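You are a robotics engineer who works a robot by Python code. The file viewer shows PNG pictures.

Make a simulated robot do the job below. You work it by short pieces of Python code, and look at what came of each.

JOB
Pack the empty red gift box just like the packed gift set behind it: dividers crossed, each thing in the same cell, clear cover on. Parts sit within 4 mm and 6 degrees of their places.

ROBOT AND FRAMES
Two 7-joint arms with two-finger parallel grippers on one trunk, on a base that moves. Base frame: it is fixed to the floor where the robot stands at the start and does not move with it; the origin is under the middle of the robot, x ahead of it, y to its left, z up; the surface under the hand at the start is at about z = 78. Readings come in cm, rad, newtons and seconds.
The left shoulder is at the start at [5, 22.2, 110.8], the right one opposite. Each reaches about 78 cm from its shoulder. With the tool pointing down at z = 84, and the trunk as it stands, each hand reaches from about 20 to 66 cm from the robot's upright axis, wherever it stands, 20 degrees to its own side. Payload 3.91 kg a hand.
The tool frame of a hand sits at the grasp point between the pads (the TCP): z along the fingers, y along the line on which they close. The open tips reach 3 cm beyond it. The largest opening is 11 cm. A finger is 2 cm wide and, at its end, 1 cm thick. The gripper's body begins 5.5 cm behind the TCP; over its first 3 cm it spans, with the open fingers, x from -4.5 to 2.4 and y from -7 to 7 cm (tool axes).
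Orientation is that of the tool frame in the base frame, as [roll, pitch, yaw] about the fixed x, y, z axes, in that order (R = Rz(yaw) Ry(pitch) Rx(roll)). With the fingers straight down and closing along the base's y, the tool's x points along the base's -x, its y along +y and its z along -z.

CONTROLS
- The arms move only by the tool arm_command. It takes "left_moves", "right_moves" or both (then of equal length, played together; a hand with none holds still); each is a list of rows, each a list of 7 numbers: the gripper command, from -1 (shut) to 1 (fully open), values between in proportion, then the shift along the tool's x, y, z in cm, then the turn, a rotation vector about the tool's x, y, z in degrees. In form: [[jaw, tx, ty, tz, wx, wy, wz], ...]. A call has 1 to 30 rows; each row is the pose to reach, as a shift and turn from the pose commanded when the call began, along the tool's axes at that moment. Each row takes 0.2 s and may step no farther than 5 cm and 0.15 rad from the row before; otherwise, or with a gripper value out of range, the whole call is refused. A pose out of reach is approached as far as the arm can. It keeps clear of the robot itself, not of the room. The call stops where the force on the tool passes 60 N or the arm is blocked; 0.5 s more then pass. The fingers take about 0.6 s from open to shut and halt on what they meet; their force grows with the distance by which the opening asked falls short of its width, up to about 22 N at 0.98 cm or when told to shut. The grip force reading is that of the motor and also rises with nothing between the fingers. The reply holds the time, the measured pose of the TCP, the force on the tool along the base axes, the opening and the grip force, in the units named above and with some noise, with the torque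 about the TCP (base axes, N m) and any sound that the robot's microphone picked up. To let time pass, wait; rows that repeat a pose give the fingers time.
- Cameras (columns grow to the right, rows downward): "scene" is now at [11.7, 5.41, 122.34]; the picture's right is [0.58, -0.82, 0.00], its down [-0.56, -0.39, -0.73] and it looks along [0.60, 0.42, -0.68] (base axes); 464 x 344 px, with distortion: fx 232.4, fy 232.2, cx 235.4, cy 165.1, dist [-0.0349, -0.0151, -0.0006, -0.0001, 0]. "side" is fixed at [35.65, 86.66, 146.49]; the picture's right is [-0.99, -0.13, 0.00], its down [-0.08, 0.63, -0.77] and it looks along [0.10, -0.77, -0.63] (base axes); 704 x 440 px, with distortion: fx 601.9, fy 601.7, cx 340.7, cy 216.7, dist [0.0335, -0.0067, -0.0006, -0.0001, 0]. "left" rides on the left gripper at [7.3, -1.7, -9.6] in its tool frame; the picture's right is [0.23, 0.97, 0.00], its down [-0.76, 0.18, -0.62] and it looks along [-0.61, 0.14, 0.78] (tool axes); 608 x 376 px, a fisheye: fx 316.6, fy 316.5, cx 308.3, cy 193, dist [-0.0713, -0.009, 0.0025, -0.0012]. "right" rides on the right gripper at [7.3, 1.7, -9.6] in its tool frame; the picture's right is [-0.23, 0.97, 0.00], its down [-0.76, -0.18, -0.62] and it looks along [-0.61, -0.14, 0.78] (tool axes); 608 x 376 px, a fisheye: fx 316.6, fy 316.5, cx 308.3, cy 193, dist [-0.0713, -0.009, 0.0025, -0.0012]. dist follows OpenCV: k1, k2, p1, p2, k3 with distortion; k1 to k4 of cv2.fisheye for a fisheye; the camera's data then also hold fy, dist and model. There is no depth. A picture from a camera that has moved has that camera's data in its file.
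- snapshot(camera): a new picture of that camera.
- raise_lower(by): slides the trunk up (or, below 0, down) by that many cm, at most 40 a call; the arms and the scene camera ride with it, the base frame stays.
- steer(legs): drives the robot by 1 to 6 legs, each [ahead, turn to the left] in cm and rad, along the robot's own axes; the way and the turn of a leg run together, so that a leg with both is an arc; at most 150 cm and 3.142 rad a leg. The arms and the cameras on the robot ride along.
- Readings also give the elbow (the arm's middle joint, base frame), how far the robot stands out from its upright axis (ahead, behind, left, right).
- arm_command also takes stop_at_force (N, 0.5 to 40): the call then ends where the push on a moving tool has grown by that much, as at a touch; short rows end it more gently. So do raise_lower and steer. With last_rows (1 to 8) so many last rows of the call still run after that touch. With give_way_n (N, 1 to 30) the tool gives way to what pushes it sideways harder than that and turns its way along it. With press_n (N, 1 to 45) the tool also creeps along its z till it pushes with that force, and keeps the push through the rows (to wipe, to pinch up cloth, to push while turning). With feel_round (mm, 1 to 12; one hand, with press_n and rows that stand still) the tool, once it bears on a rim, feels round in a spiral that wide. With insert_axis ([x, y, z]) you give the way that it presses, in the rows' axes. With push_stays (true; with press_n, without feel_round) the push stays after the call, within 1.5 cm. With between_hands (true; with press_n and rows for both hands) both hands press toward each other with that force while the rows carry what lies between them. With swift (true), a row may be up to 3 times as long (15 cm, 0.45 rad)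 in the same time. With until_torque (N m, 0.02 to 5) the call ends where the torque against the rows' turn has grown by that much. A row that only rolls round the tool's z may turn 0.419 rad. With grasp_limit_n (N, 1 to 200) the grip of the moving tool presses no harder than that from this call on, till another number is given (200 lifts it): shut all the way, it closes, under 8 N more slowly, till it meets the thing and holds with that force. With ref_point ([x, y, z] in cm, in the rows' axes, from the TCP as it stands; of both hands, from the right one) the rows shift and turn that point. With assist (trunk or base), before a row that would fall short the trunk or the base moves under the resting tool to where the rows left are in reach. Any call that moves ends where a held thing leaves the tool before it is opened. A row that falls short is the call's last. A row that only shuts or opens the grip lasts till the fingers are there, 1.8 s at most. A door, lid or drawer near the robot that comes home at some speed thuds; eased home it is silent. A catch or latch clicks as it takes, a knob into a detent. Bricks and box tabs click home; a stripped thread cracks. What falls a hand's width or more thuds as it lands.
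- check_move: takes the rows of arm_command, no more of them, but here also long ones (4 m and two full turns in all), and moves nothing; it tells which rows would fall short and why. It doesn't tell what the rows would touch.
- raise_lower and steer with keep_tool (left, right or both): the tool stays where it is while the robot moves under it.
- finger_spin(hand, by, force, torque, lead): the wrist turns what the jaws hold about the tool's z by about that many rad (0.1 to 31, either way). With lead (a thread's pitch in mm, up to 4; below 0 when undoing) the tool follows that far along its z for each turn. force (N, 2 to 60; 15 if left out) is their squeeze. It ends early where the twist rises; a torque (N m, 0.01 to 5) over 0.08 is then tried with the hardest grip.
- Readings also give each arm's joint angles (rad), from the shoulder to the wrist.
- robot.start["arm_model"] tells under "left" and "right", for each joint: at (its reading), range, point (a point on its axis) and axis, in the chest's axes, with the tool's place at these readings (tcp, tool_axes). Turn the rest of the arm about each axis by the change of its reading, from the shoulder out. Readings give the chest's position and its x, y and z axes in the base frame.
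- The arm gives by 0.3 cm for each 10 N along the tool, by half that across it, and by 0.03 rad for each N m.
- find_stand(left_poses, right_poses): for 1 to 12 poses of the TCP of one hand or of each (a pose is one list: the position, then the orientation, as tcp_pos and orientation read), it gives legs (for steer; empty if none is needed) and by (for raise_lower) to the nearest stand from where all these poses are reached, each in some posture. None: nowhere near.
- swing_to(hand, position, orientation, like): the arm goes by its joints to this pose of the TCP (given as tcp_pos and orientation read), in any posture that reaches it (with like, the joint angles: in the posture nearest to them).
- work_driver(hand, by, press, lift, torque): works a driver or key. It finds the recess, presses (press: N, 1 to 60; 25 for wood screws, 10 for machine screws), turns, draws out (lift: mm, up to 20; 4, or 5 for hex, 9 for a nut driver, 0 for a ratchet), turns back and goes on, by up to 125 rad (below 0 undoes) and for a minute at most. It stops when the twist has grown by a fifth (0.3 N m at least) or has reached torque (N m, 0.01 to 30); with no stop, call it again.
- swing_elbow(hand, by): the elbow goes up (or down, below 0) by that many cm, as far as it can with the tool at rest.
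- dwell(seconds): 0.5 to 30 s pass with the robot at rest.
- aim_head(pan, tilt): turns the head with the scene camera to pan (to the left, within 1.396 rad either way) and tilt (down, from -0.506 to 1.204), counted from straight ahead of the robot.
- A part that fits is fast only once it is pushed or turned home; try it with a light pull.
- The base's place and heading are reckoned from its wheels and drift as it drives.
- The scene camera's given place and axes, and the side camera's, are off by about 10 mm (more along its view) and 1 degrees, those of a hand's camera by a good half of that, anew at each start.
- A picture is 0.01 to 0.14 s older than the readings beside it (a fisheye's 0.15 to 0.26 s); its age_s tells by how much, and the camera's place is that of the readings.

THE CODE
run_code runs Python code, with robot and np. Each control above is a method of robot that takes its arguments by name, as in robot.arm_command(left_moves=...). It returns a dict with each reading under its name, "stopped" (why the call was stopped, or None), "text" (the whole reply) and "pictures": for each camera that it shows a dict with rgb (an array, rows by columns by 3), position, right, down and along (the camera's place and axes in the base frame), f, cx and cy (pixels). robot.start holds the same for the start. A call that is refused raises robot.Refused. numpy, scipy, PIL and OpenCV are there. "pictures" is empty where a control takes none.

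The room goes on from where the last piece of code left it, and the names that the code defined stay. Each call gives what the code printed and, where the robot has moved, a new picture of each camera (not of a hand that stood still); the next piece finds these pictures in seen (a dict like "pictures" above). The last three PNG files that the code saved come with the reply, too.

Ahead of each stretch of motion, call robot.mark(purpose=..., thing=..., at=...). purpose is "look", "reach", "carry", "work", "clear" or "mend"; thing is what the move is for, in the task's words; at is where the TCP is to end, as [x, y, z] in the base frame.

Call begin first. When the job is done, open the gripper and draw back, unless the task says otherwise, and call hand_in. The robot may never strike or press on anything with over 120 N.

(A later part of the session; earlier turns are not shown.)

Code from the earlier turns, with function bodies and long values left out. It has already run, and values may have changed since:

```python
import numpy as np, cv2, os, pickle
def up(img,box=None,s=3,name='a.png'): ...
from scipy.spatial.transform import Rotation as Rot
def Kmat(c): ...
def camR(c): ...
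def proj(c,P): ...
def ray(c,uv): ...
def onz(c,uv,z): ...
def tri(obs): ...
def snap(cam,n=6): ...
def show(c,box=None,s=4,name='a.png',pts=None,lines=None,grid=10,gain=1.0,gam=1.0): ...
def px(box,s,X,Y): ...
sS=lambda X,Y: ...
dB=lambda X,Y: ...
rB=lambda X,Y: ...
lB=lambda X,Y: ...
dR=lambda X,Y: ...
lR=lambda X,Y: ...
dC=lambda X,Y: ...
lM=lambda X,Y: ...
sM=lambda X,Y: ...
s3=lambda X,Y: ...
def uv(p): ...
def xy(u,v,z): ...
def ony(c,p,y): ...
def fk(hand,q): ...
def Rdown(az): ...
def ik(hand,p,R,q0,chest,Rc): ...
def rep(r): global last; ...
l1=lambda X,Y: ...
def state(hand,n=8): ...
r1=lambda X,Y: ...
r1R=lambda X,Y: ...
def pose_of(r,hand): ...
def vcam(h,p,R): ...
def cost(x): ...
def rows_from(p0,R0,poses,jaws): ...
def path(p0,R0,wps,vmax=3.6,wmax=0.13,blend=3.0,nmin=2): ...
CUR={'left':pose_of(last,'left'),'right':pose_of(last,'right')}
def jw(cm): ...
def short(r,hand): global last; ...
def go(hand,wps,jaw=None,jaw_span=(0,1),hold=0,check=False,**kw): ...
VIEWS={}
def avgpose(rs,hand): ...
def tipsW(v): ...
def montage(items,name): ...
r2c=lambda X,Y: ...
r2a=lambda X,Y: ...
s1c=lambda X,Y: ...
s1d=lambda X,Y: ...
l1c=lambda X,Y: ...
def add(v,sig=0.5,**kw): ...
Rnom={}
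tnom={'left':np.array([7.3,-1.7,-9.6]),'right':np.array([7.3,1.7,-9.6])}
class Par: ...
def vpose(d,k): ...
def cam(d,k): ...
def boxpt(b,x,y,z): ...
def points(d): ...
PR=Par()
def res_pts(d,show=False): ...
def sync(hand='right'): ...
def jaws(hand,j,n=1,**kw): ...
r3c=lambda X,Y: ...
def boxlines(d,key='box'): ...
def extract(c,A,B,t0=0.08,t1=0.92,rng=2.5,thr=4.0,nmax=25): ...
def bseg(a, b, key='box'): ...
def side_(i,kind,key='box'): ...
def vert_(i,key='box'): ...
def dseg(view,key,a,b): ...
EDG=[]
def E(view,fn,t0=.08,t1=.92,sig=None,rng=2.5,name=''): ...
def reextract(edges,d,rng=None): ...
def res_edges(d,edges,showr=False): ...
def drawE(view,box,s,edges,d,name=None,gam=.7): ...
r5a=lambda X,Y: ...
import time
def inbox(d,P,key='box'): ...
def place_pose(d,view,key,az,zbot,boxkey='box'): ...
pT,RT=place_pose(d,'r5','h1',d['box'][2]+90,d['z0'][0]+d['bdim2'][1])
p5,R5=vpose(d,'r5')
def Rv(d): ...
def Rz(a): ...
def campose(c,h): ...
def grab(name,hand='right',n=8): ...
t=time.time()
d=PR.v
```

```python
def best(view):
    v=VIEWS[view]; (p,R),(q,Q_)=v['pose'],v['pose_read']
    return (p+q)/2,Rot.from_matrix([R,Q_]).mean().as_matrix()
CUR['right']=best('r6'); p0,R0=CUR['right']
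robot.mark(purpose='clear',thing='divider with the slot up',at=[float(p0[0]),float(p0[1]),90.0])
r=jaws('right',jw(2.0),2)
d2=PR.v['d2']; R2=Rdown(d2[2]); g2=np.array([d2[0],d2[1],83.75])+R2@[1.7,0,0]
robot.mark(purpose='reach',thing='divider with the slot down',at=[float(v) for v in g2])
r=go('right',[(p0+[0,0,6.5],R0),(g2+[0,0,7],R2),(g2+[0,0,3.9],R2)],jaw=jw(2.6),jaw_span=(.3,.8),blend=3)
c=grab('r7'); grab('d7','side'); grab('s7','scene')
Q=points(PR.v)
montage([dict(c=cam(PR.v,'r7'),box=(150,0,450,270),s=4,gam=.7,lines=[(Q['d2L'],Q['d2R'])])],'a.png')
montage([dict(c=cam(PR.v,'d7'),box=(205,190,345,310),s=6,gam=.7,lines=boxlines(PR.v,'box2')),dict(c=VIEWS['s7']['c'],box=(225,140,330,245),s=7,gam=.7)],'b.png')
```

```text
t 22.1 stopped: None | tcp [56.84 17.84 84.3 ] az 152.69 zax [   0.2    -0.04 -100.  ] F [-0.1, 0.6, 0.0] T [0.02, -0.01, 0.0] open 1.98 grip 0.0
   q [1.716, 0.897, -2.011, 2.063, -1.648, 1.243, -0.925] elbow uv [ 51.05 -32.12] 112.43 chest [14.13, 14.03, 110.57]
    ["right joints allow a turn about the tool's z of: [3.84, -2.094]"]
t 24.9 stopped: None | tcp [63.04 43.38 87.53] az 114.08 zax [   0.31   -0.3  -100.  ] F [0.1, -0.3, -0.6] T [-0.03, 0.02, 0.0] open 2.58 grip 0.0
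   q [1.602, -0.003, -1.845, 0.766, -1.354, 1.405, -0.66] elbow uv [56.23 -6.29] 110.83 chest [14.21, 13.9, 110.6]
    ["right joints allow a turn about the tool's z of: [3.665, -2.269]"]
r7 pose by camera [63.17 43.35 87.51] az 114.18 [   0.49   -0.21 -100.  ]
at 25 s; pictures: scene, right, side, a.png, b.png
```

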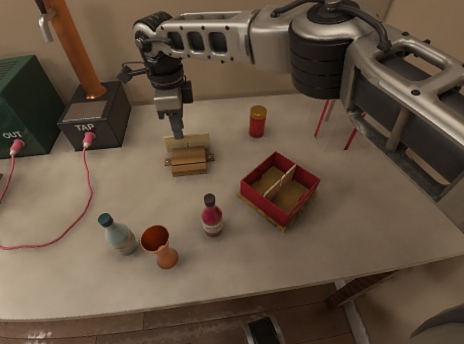

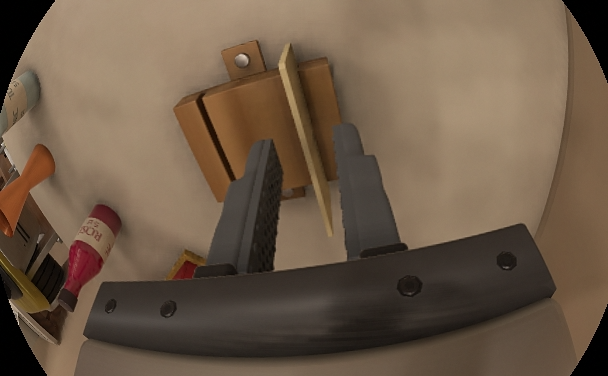

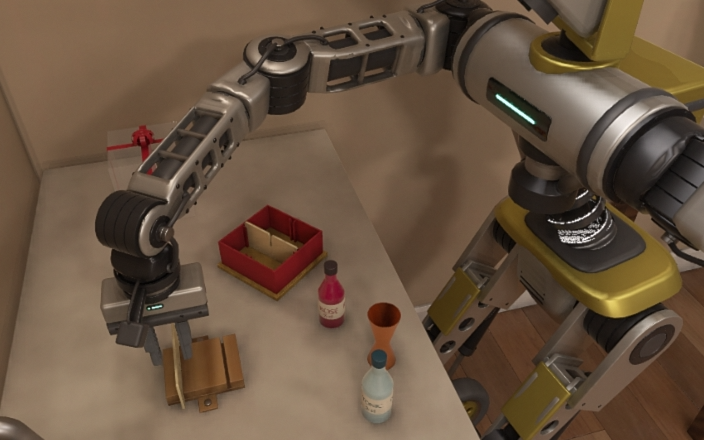

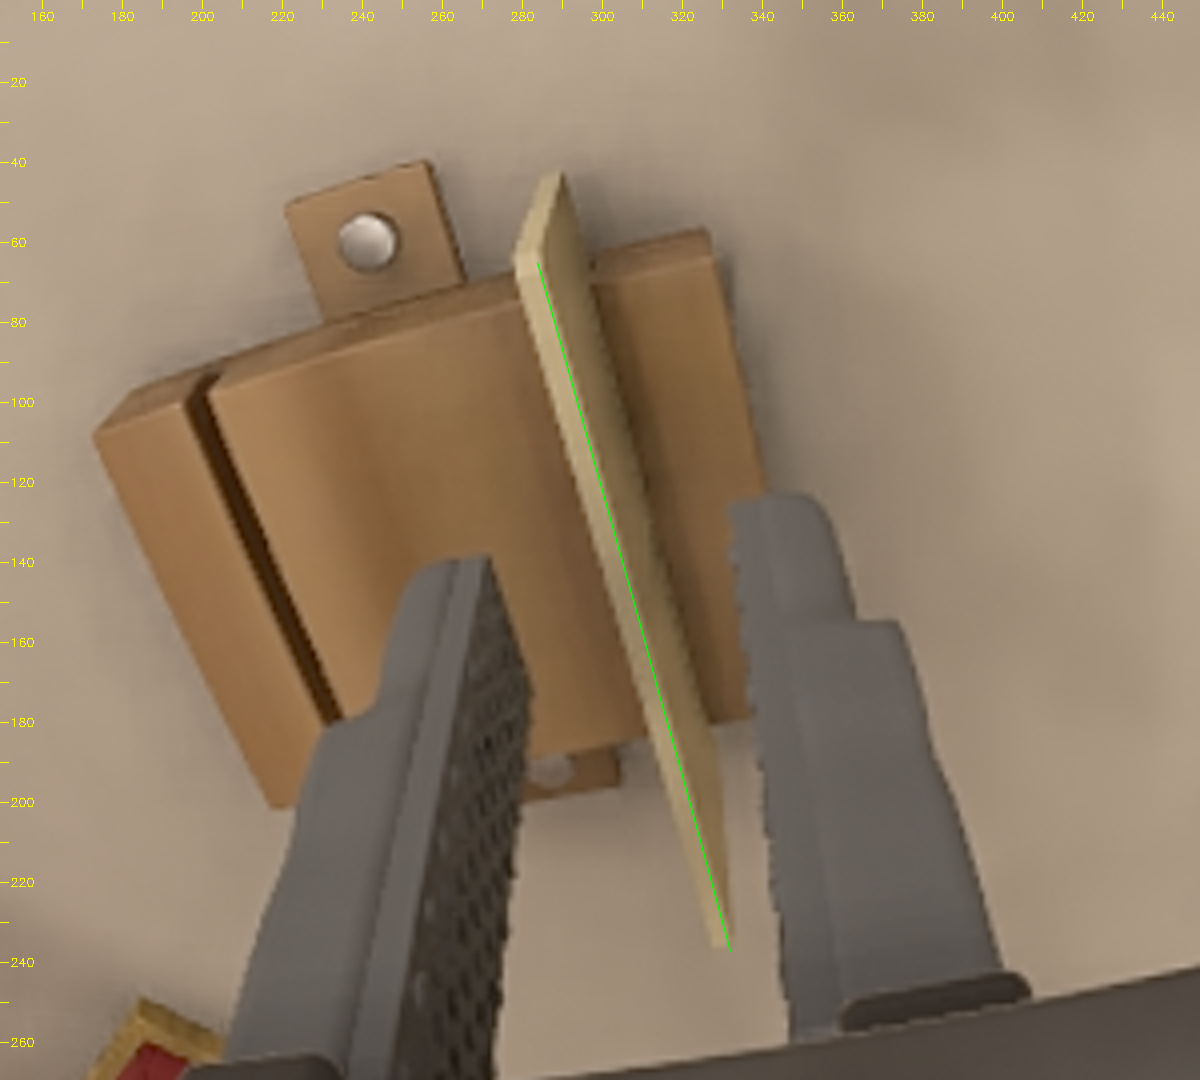

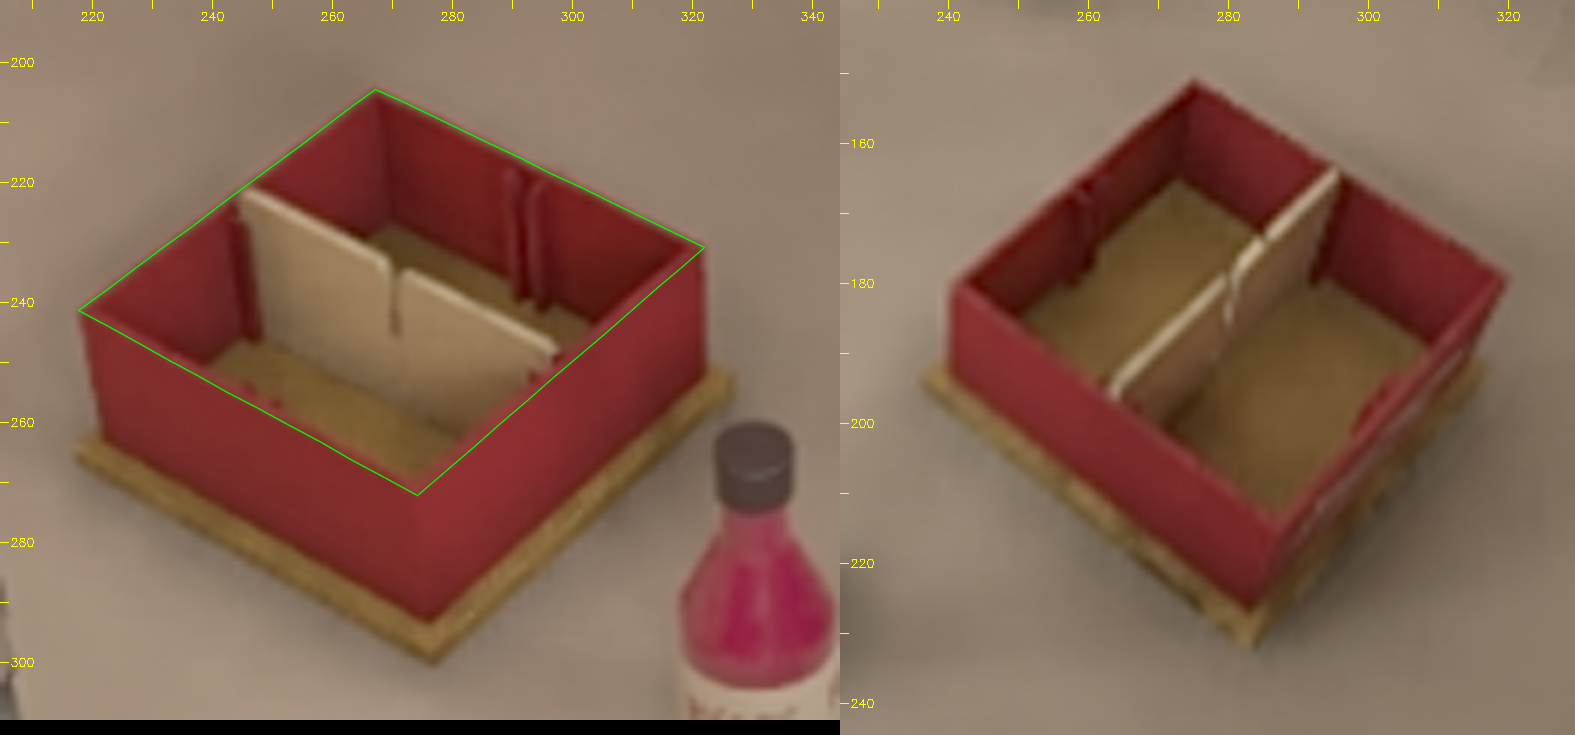

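```python
r7a=lambda X,Y:px((150,0,450,270),4,X,Y)
c=cam(PR.v,'r7'); P=onz(c,[r7a(527,256),r7a(720,948)],83.43); p7,R7=vpose(PR.v,'r7')
ctr=P.mean(0); az=np.degrees(np.arctan2(*(P[0]-P[1])[[1,0]])); print(ctr,az,np.linalg.norm(P[0]-P[1]),R7.T@(ctr-p7))
R2=Rdown(az); g2=np.r_[ctr[:2],83.75]+R2@[1.7,0,0]
CUR['right']=(p7,R7)
r=go('right',[(g2,R2)],jaw=jw(1.6),vmax=1.6)
r=jaws('right',-1)
c=grab('r8')
sync(); p0,R0=CUR['right']
b=PR.v['box2']; Rb=Rdown(b[2])
hv=np.array([b[0],b[1],90.2])+Rb@np.array([1.7,0,0])
robot.mark(purpose='carry',thing='divider with the slot down',at=[float(hv[0]),float(hv[1]),84.2])
r=go('right',[(p0+[0,0,8],R0),(hv+[.3,1,1.8],Rb),(hv,Rb)],blend=4,vmax=3.2)
c=grab('r9'); grab('d9','side'); grab('s9','scene')
montage([dict(c=cam(PR.v,'r9'),box=(150,0,470,270),s=4,gam=.7,lines=boxlines(PR.v,'box2'))],'a.png')
montage([dict(c=cam(PR.v,'d9'),box=(205,170,345,310),s=6,gam=.7,lines=boxlines(PR.v,'box2')),dict(c=VIEWS['s9']['c'],box=(225,130,330,245),s=7,gam=.7)],'b.png')
```

```text
[63.64 41.89 83.43] 114.17781228465776 11.02055707815777 [-1.51 -0.19  4.09]
t 26.4 stopped: None | tcp [62.79 43.38 83.87] az 114.08 zax [   0.2    0.2 -100. ] F [0.4, -0.3, -0.5] T [0.0, -0.02, 0.01] open 1.63 grip 0.0
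   q [1.534, -0.017, -1.864, 0.742, -1.379, 1.344, -0.667] elbow uv [56.03 -6.  ] 108.9 chest [14.2, 13.91, 110.6]
    ["right joints allow a turn about the tool's z of: [3.665, -2.269]"]
t 27.0 stopped: None | tcp [62.83 43.37 83.87] az 114.25 zax [   0.42    0.19 -100.  ] F [1.1, 0.2, 0.1] T [-0.06, -0.06, 0.08] open 0.23 grip 22.2
   q [1.534, -0.017, -1.864, 0.742, -1.381, 1.344, -0.667] elbow uv [56.03 -6.  ] 108.9 chest [14.21, 13.9, 110.6]
    ["right joints allow a turn about the tool's z of: [3.665, -2.269]"]
r8 pose by camera [62.91 43.33 83.78] az 114.40 [   0.39    0.24 -100.  ]
t 30.0 stopped: None | tcp [57.84 19.29 90.21] az 62.34 zax [  -0.28   -0.19 -100.  ] F [-0.5, 0.0, 0.3] T [-0.01, 0.04, 0.01] open 0.23 grip 21.8
   q [1.894, 0.859, -2.005, 2.021, -1.454, 1.316, 0.595] elbow uv [ 50.99 -30.98] 116.46 chest [14.21, 13.89, 110.59]
    ["right joints allow a turn about the tool's z of: [2.443, -3.491]"]
r9 pose by camera [57.79 19.26 90.22] az 62.58 [  -0.42   -0.18 -100.  ]
at 30 s; pictures: scene, right, side, a.png, b.png
```

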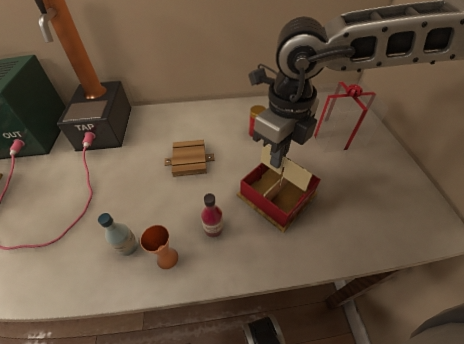

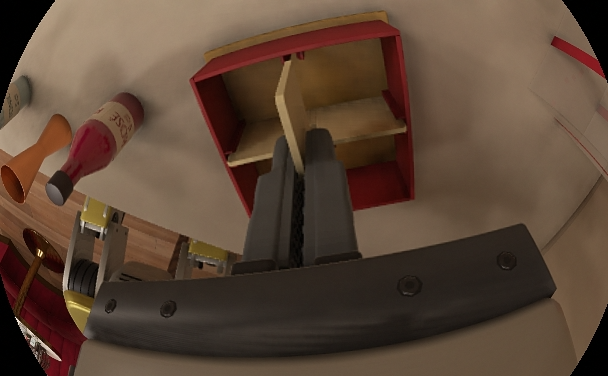

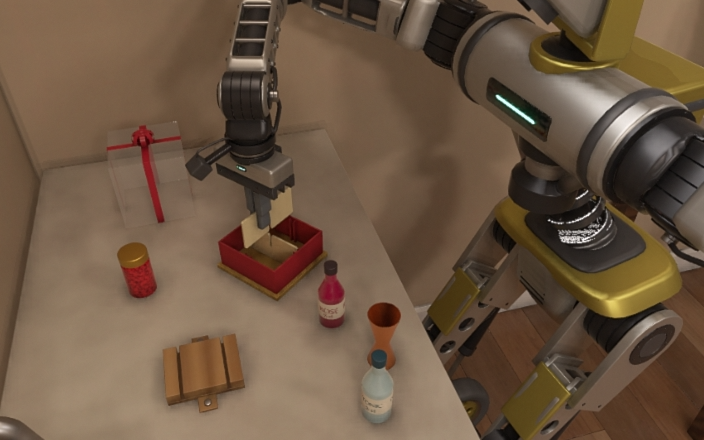

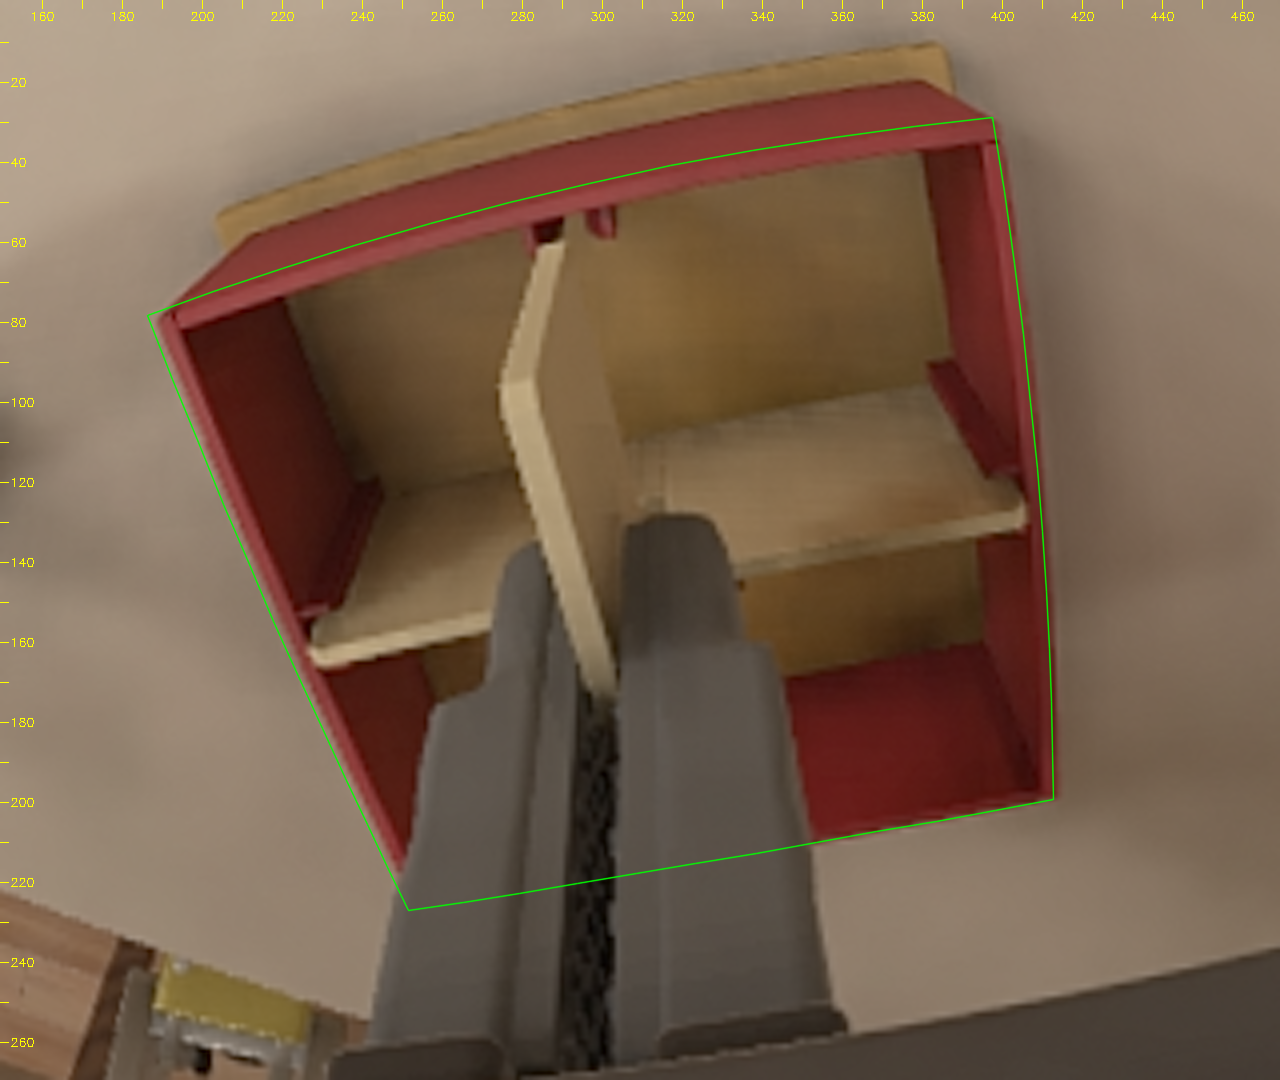

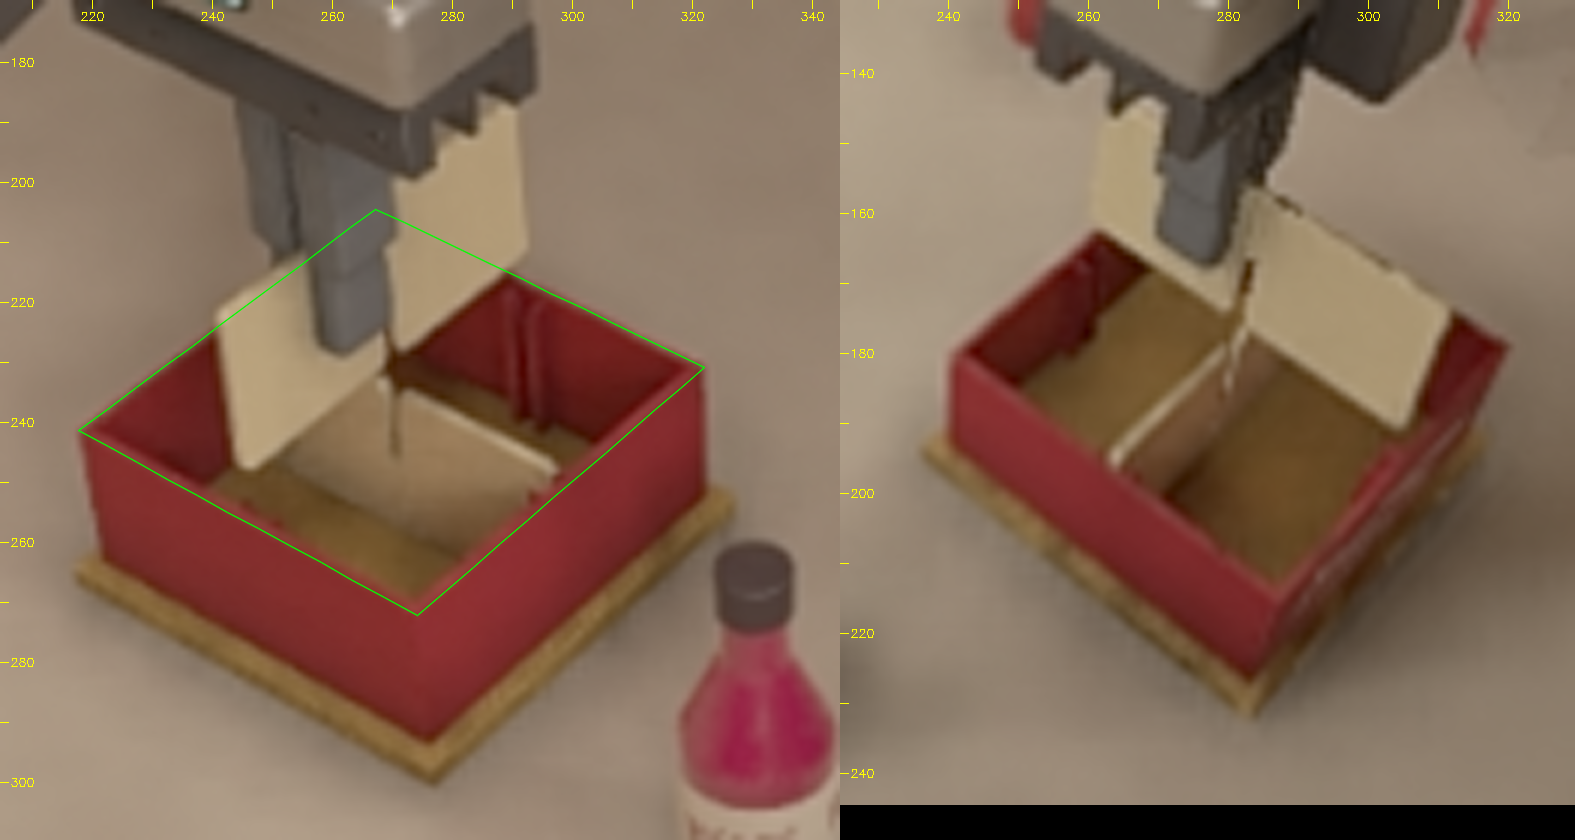

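```python
for k,v in VIEWS.items():
    if v['hand']=='right' and 'pose_cam' not in v:
        v['pose_cam']=v['pose']; v['pose']=best(k); PR.add('e_'+k,np.zeros(6),[.07]*3+[.08]*3)
PR.add('h2',[-1.7,0,.35,0,0,0],[.3,.05,.3,.3,1,.3])
n0=len(EDG)
E('r9',side_(3,'o','box2'),.1,.95,name='o3',sig=.4,rng=3.5); E('r9',side_(1,'o','box2'),.05,.95,name='o1',sig=.4,rng=3.5)
E('r9',side_(0,'o','box2'),.68,.95,name='o0',sig=.4,rng=3)
E('r9',side_(2,'i','box2'),.1,.42,name='i2',sig=.4,rng=3); E('r9',side_(2,'i','box2'),.6,.85,name='i2',sig=.4,rng=3)
E('r9',side_(2,'w','box2'),.1,.9,name='w2',sig=.4,rng=3)
for i,a,b in[(3,.1,.4),(1,.62,.88),(0,.66,.95),(1,.04,.25)]: E('r9',side_(i,'f','box2'),a,b,name='f%d'%i,sig=.5,rng=3)
E('r9',dseg('r9','h2',(1,-1,0),(-1,-1,0)),.04,.14,name='dtop-',sig=.4,rng=3)
E('r9',dseg('r9','h2',(1,1,0),(-1,1,0)),.04,.25,name='dtop+',sig=.5,rng=3)
E('r9',dseg('r9','h2',(1,-1,0),(1,-1,1)),.1,.8,name='dend-',sig=.4,rng=3)
E('r9',dseg('r9','h2',(1,1,0),(1,1,1)),.1,.8,name='dend+',sig=.5,rng=3)
E('d9',dseg('r9','h2',(1,-1,1),(-1,-1,1)),.25,.42,name='dbot',sig=.4); E('d9',dseg('r9','h2',(1,-1,1),(-1,-1,1)),.57,.85,name='dbot',sig=.4)
E('d9',dseg('r9','h2',(1,1,0),(1,1,1)),.15,.85,name='dend',sig=.4)
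E('d9',dseg('r9','h2',(-1,-1,0),(-1,-1,1)),.15,.9,name='dend far',sig=.4)
E('d9',dseg('r9','h2',(1,1,0),(-1,1,0)),.05,.22,name='dtop',sig=.5)
E('d9',side_(0,'o','box2'),.05,.5,name='o0',sig=.4,rng=1.5); E('d9',side_(1,'o','box2'),.65,.95,name='o1',sig=.4,rng=1.5)
for i in(2,0): E('d9',vert_(i,'box2'),.15,.85,name='v',sig=.4,rng=1.5)
for i in(2,3): E('d9',side_(i,'w','box2'),name='w%d'%i,sig=.4,rng=1.5)
NEW=EDG[n0:]
t=time.time()
for it in range(2):
    reextract(NEW,PR.v); PR.solve(lambda d:res_edges(d,NEW),keys=['h2','e_r9'],verbose=False)
reextract(NEW,PR.v,2)
PR.solve(lambda d:np.r_[res_pts(d)*.7,res_edges(d,EDG)],verbose=['he_r','e_r','z0','box','bdim','dv','h1','h2','c_d'])
print(time.time()-t); d=PR.v
_=res_edges(d,NEW,True)
for a,b_ in[((1,0,1),(-1,0,1)),((1,0,0),(-1,0,0))]: print(inbox(d,np.array(dseg('r9','h2',a,b_)(d)),'box2'))
drawE('r9',(170,0,440,230),5,EDG,PR.v,'a.png'); drawE('d9',(205,170,345,310),7,EDG,PR.v,'b.png');
```

```text
rms 0.46 1814
  he_right [-0.13  0.06  0.18  0.05  0.04 -0.21] +- [0.05 0.03 0.11 0.06 0.07 0.13]
  c_d1 [-1.05  1.2   0.31 -0.08 -0.04  1.13] +- [0.24 0.23 0.29 0.15 0.12 0.14]
  e_r0 [ 0.02 -0.02  0.01 -0.01 -0.02 -0.01] +- [0.07 0.07 0.07 0.08 0.08 0.08]
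  e_r1 [-0.04 -0.13 -0.04  0.01 -0.02 -0.02] +- [0.06 0.08 0.06 0.07 0.07 0.07]
  e_r2 [ 0.03 -0.01  0.   -0.01 -0.    0.01] +- [0.05 0.05 0.06 0.08 0.08 0.08]
  z0 [77.92] +- [0.12]
  box [56.99 17.78 62.57] +- [0.04 0.06 0.15]
  bdim [11.78  5.48 12.85  0.77] +- [0.03 0.05 0.05 0.05]
  bdim2 [0.28 0.73] +- [0.01 0.05]
  dv [11.01  5.17  0.3 ] +- [0.05 0.04 0.01]
  e_r3 [-0.02  0.02 -0.02  0.    0.    0.  ] +- [0.05 0.05 0.07 0.08 0.08 0.08]
  e_r5 [ 0.06  0.11  0.08  0.01  0.03 -0.02] +- [0.04 0.05 0.05 0.07 0.07 0.07]
  h1 [-0.07 -0.01  0.28 -0.05  0.34  0.06] +- [0.05 0.02 0.11 0.13 0.35 0.17]
  e_r6 [ 0.   -0.08 -0.09  0.05  0.1   0.03] +- [0.05 0.05 0.05 0.07 0.07 0.07]
  box2 [56.92 17.7  62.68] +- [0.04 0.06 0.15]
  e_r7 [-0. -0. -0. -0. -0. -0.] +- [0.07 0.07 0.07 0.08 0.08 0.08]
  e_r8 [-0.  0. -0.  0.  0. -0.] +- [0.07 0.07 0.07 0.08 0.08 0.08]
  e_r9 [-0.04  0.08  0.05 -0.1  -0.01 -0.05] +- [0.06 0.05 0.05 0.08 0.07 0.07]
  e_r4 [-0.  0. -0. -0. -0. -0.] +- [0.07 0.07 0.07 0.08 0.08 0.08]
  h2 [-1.68 -0.03  0.15 -0.13  0.1   0.1 ] +- [0.05 0.02 0.11 0.19 0.34 0.19]
52.52319383621216
r9 o3 24 mean 0.00 sd 0.11
r9 o1 25 mean 0.08 sd 0.27
r9 o0 22 mean -0.07 sd 0.18
r9 i2 25 mean -0.11 sd 0.57
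r9 i2 25 mean 0.05 sd 0.20
r9 w2 25 mean -0.04 sd 0.09
r9 f3 15 mean 0.08 sd 0.21
r9 f1 19 mean -0.09 sd 0.14
r9 f0 16 mean -0.06 sd 0.23
r9 f1 10 mean 0.30 sd 0.77
r9 dtop- 14 mean 0.00 sd 0.10
r9 dtop+ 25 mean 0.02 sd 0.12
r9 dend- 14 mean 0.01 sd 0.12
r9 dend+ 13 mean 0.01 sd 0.15
d9 dbot 5 mean -0.10 sd 0.10
d9 dbot 8 mean 0.06 sd 0.05
d9 dend 9 mean 0.06 sd 0.06
d9 dend far 9 mean -0.03 sd 0.18
d9 dtop 5 mean 0.05 sd 0.15
d9 o0 14 mean -0.03 sd 0.14
d9 o1 9 mean -0.02 sd 0.07
d9 v 7 mean 0.04 sd 0.06
d9 v 7 mean 0.04 sd 0.06
d9 w2 25 mean 0.05 sd 0.07
d9 w3 25 mean -0.04 sd 0.04
[[ 5.67  0.    7.02]
 [-5.34  0.07  7.05]]
[[ 5.69  0.01 12.19]
 [-5.33  0.08 12.23]]
at 30 s; pictures: a.png, b.png
```

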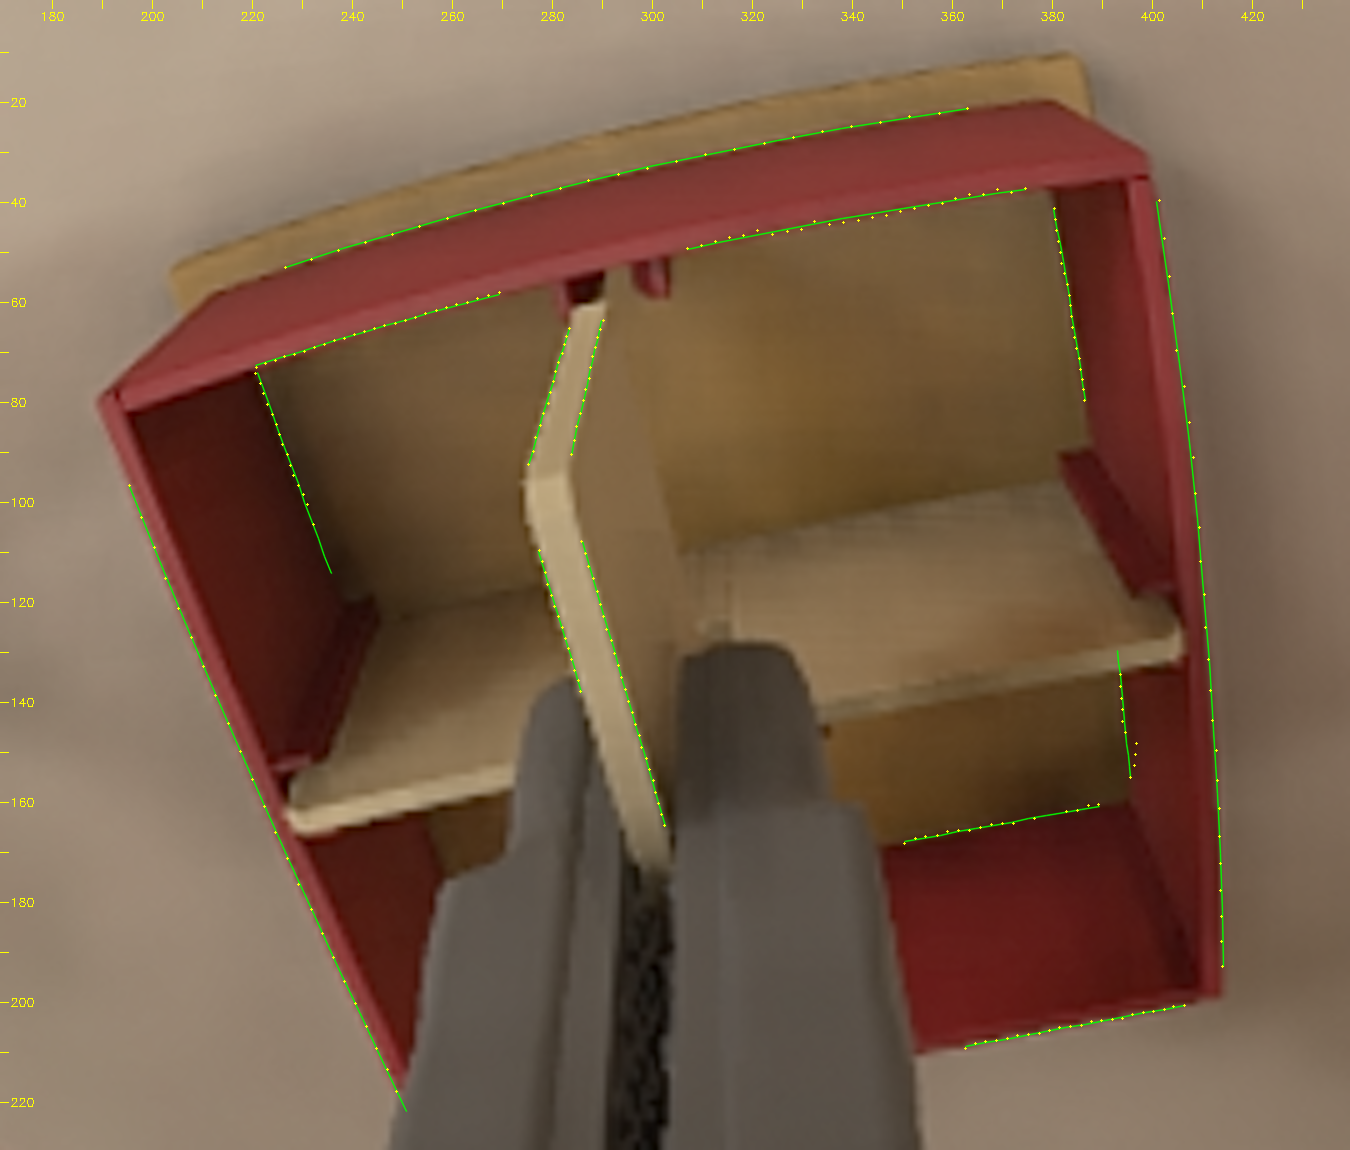

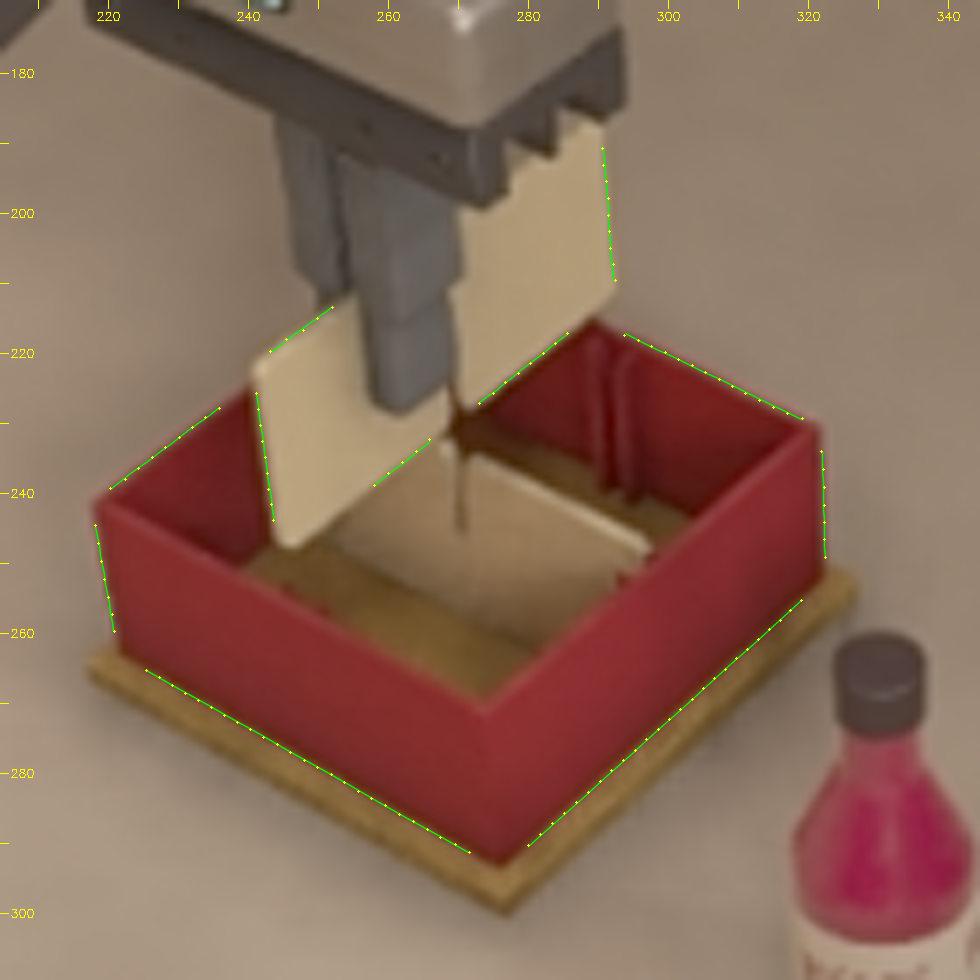

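```python
d=PR.v
pT,RT=place_pose(d,'r9','h2',d['box2'][2],d['z0'][0]+d['bdim2'][1],'box2')
p9,R9=vpose(d,'r9'); print(pT,p9,np.degrees(Rot.from_matrix(RT@R9.T).as_rotvec()))
CUR['right']=(p9,R9)
robot.mark(purpose='work',thing='divider with the slot down',at=[float(v) for v in pT])
r=go('right',[(np.r_[pT[:2],p9[2]-0.6],RT),(pT-[0,0,.15],RT)],vmax=0.8,blend=.3,stop_at_force=5)
c=grab('r10'); grab('d10','side'); grab('s10','scene')
montage([dict(c=cam(PR.v,'r10'),box=(100,0,500,280),s=3,gam=.7,lines=boxlines(PR.v,'box2'))],'a.png')
montage([dict(c=cam(PR.v,'d10'),box=(205,170,345,310),s=6,gam=.7,lines=boxlines(PR.v,'box2')),dict(c=VIEWS['s10']['c'],box=(225,130,330,245),s=7,gam=.7)],'b.png')
```

```text
[57.72 19.18 83.96] [57.77 19.35 90.27] [ 0.18 -0.02  0.37]
t 33.5 stopped: stopped in row 11 (right hand): the force on the tool changed by as much as was asked; the commanded pose now lies on the row's line, as far along as the tool got | tcp [57.61 19.2  83.91] az 62.91 zax [  -0.41   -0.24 -100.  ] F [-0.9, -0.3, 0.3] T [0.0, -0.01, 0.01] open 0.23 grip 22.0
   q [1.785, 0.827, -2.084, 1.997, -1.578, 1.19, 0.618] elbow uv [ 51.92 -30.1 ] 113.63 chest [14.16, 13.96, 110.19]
    ["right joints allow a turn about the tool's z of: [2.269, -3.491]", "stopped in row 11 (right hand): the force on the tool changed by as much as was asked; the commanded pose now lies on the row's line, as far along as the tool got"]
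r10 pose by camera [57.65 19.14 84.2 ] az 63.13 [  -0.4    -0.11 -100.  ]
at 34 s; pictures: scene, right, side, a.png, b.png
```

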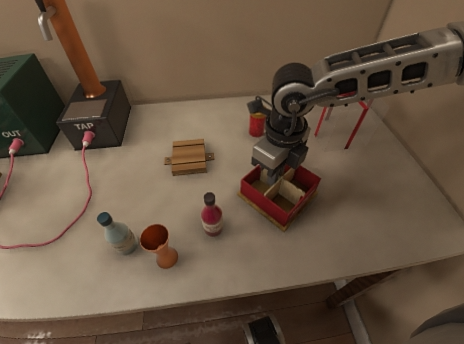

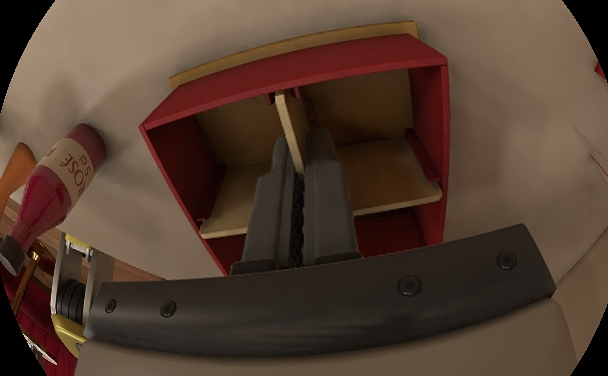

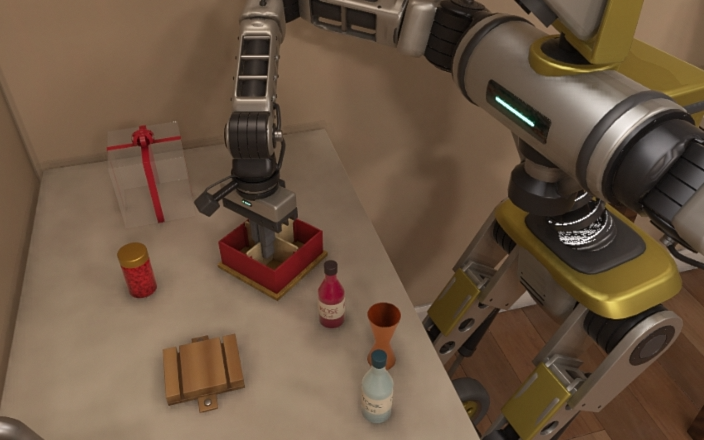

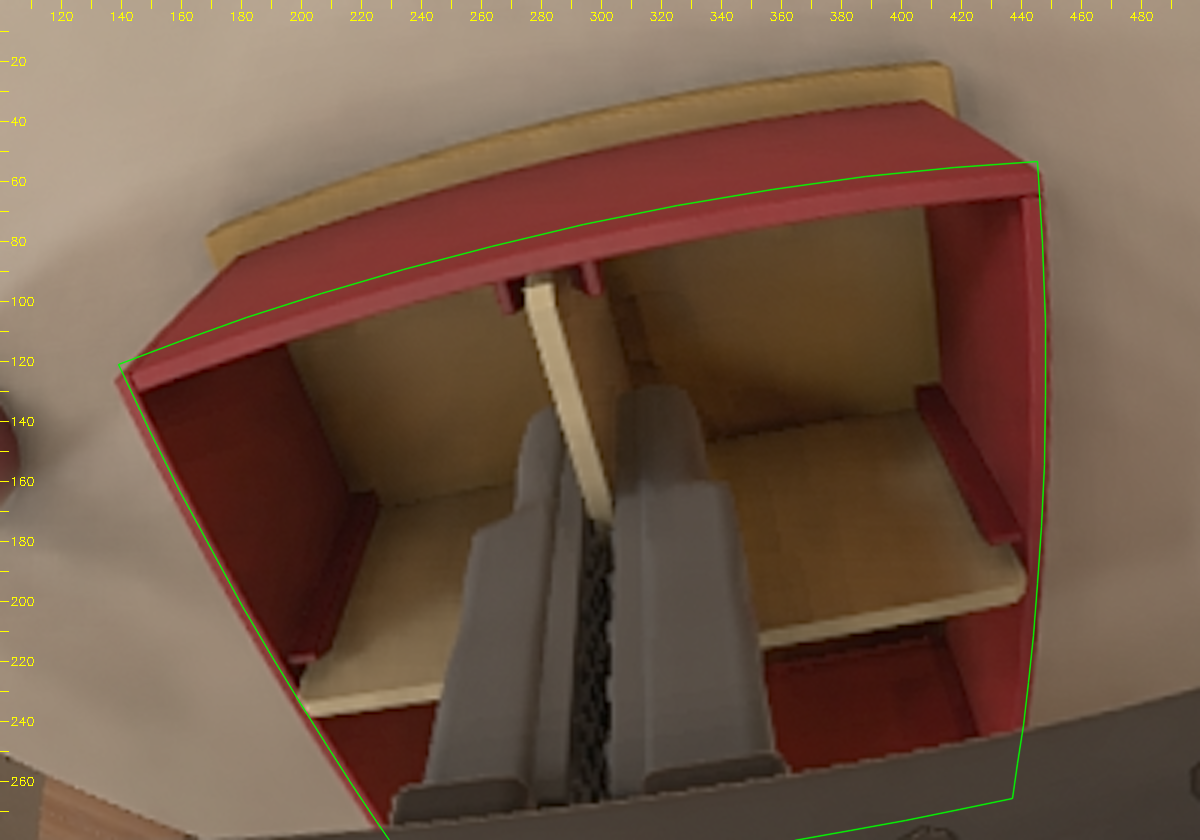

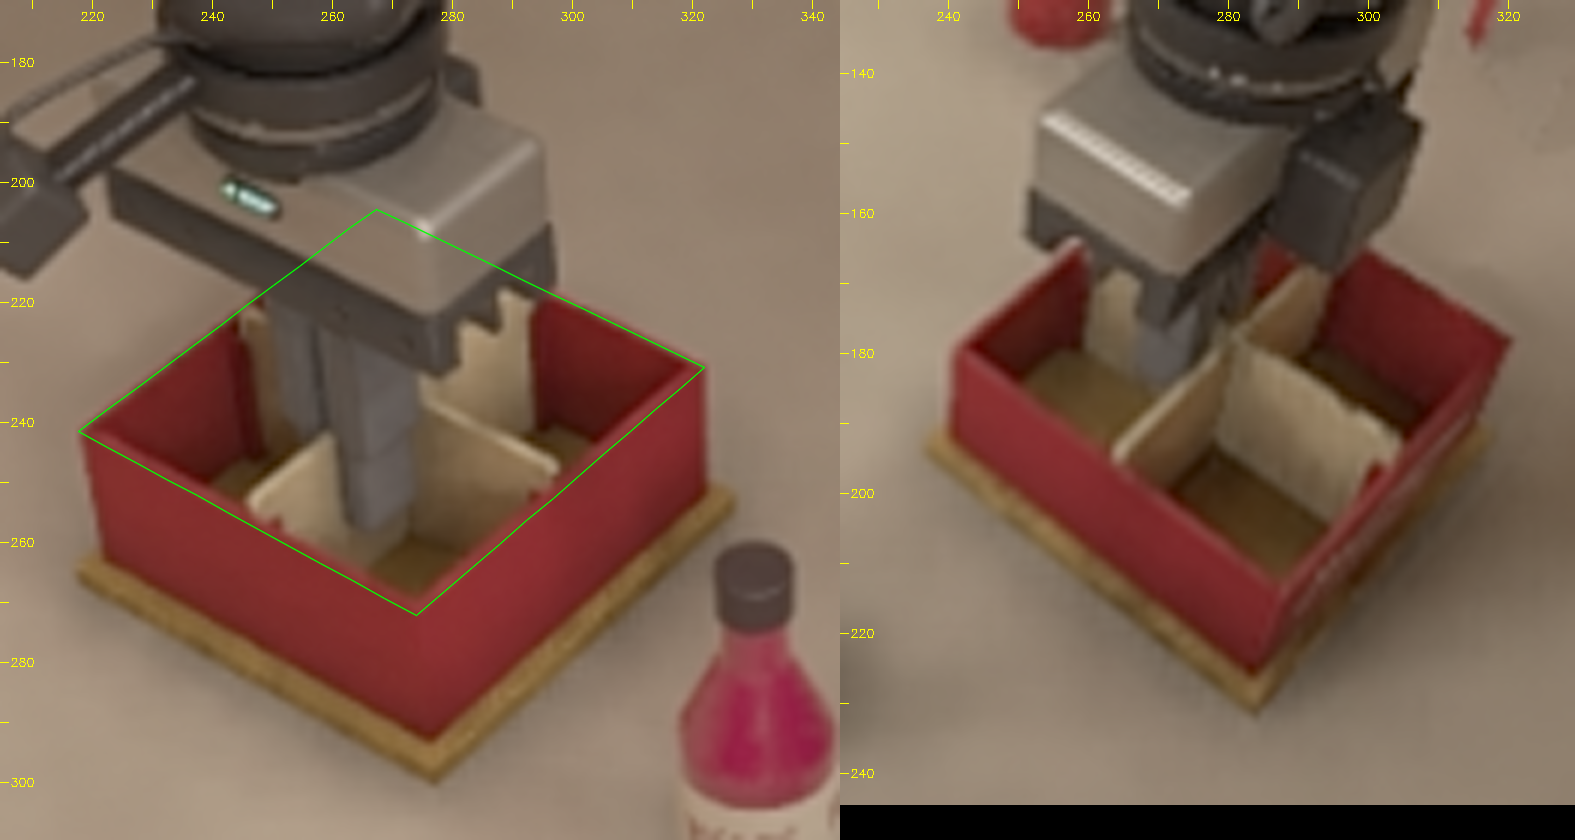

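```python
montage([dict(c=VIEWS['d10']['c'],box=(108,235,168,305),s=10,gam=.8),dict(c=VIEWS['s1']['c'],box=(238,100,278,145),s=15,gam=.8)],'a.png')
show(VIEWS['d10']['c'],(305,250,415,430),7,'b.png',gam=.8)
show(VIEWS['r2']['c'],(0,0,190,265),5,'c.png',gam=.7)
```

```text
at 34 s; pictures: a.png, b.png, c.png
```

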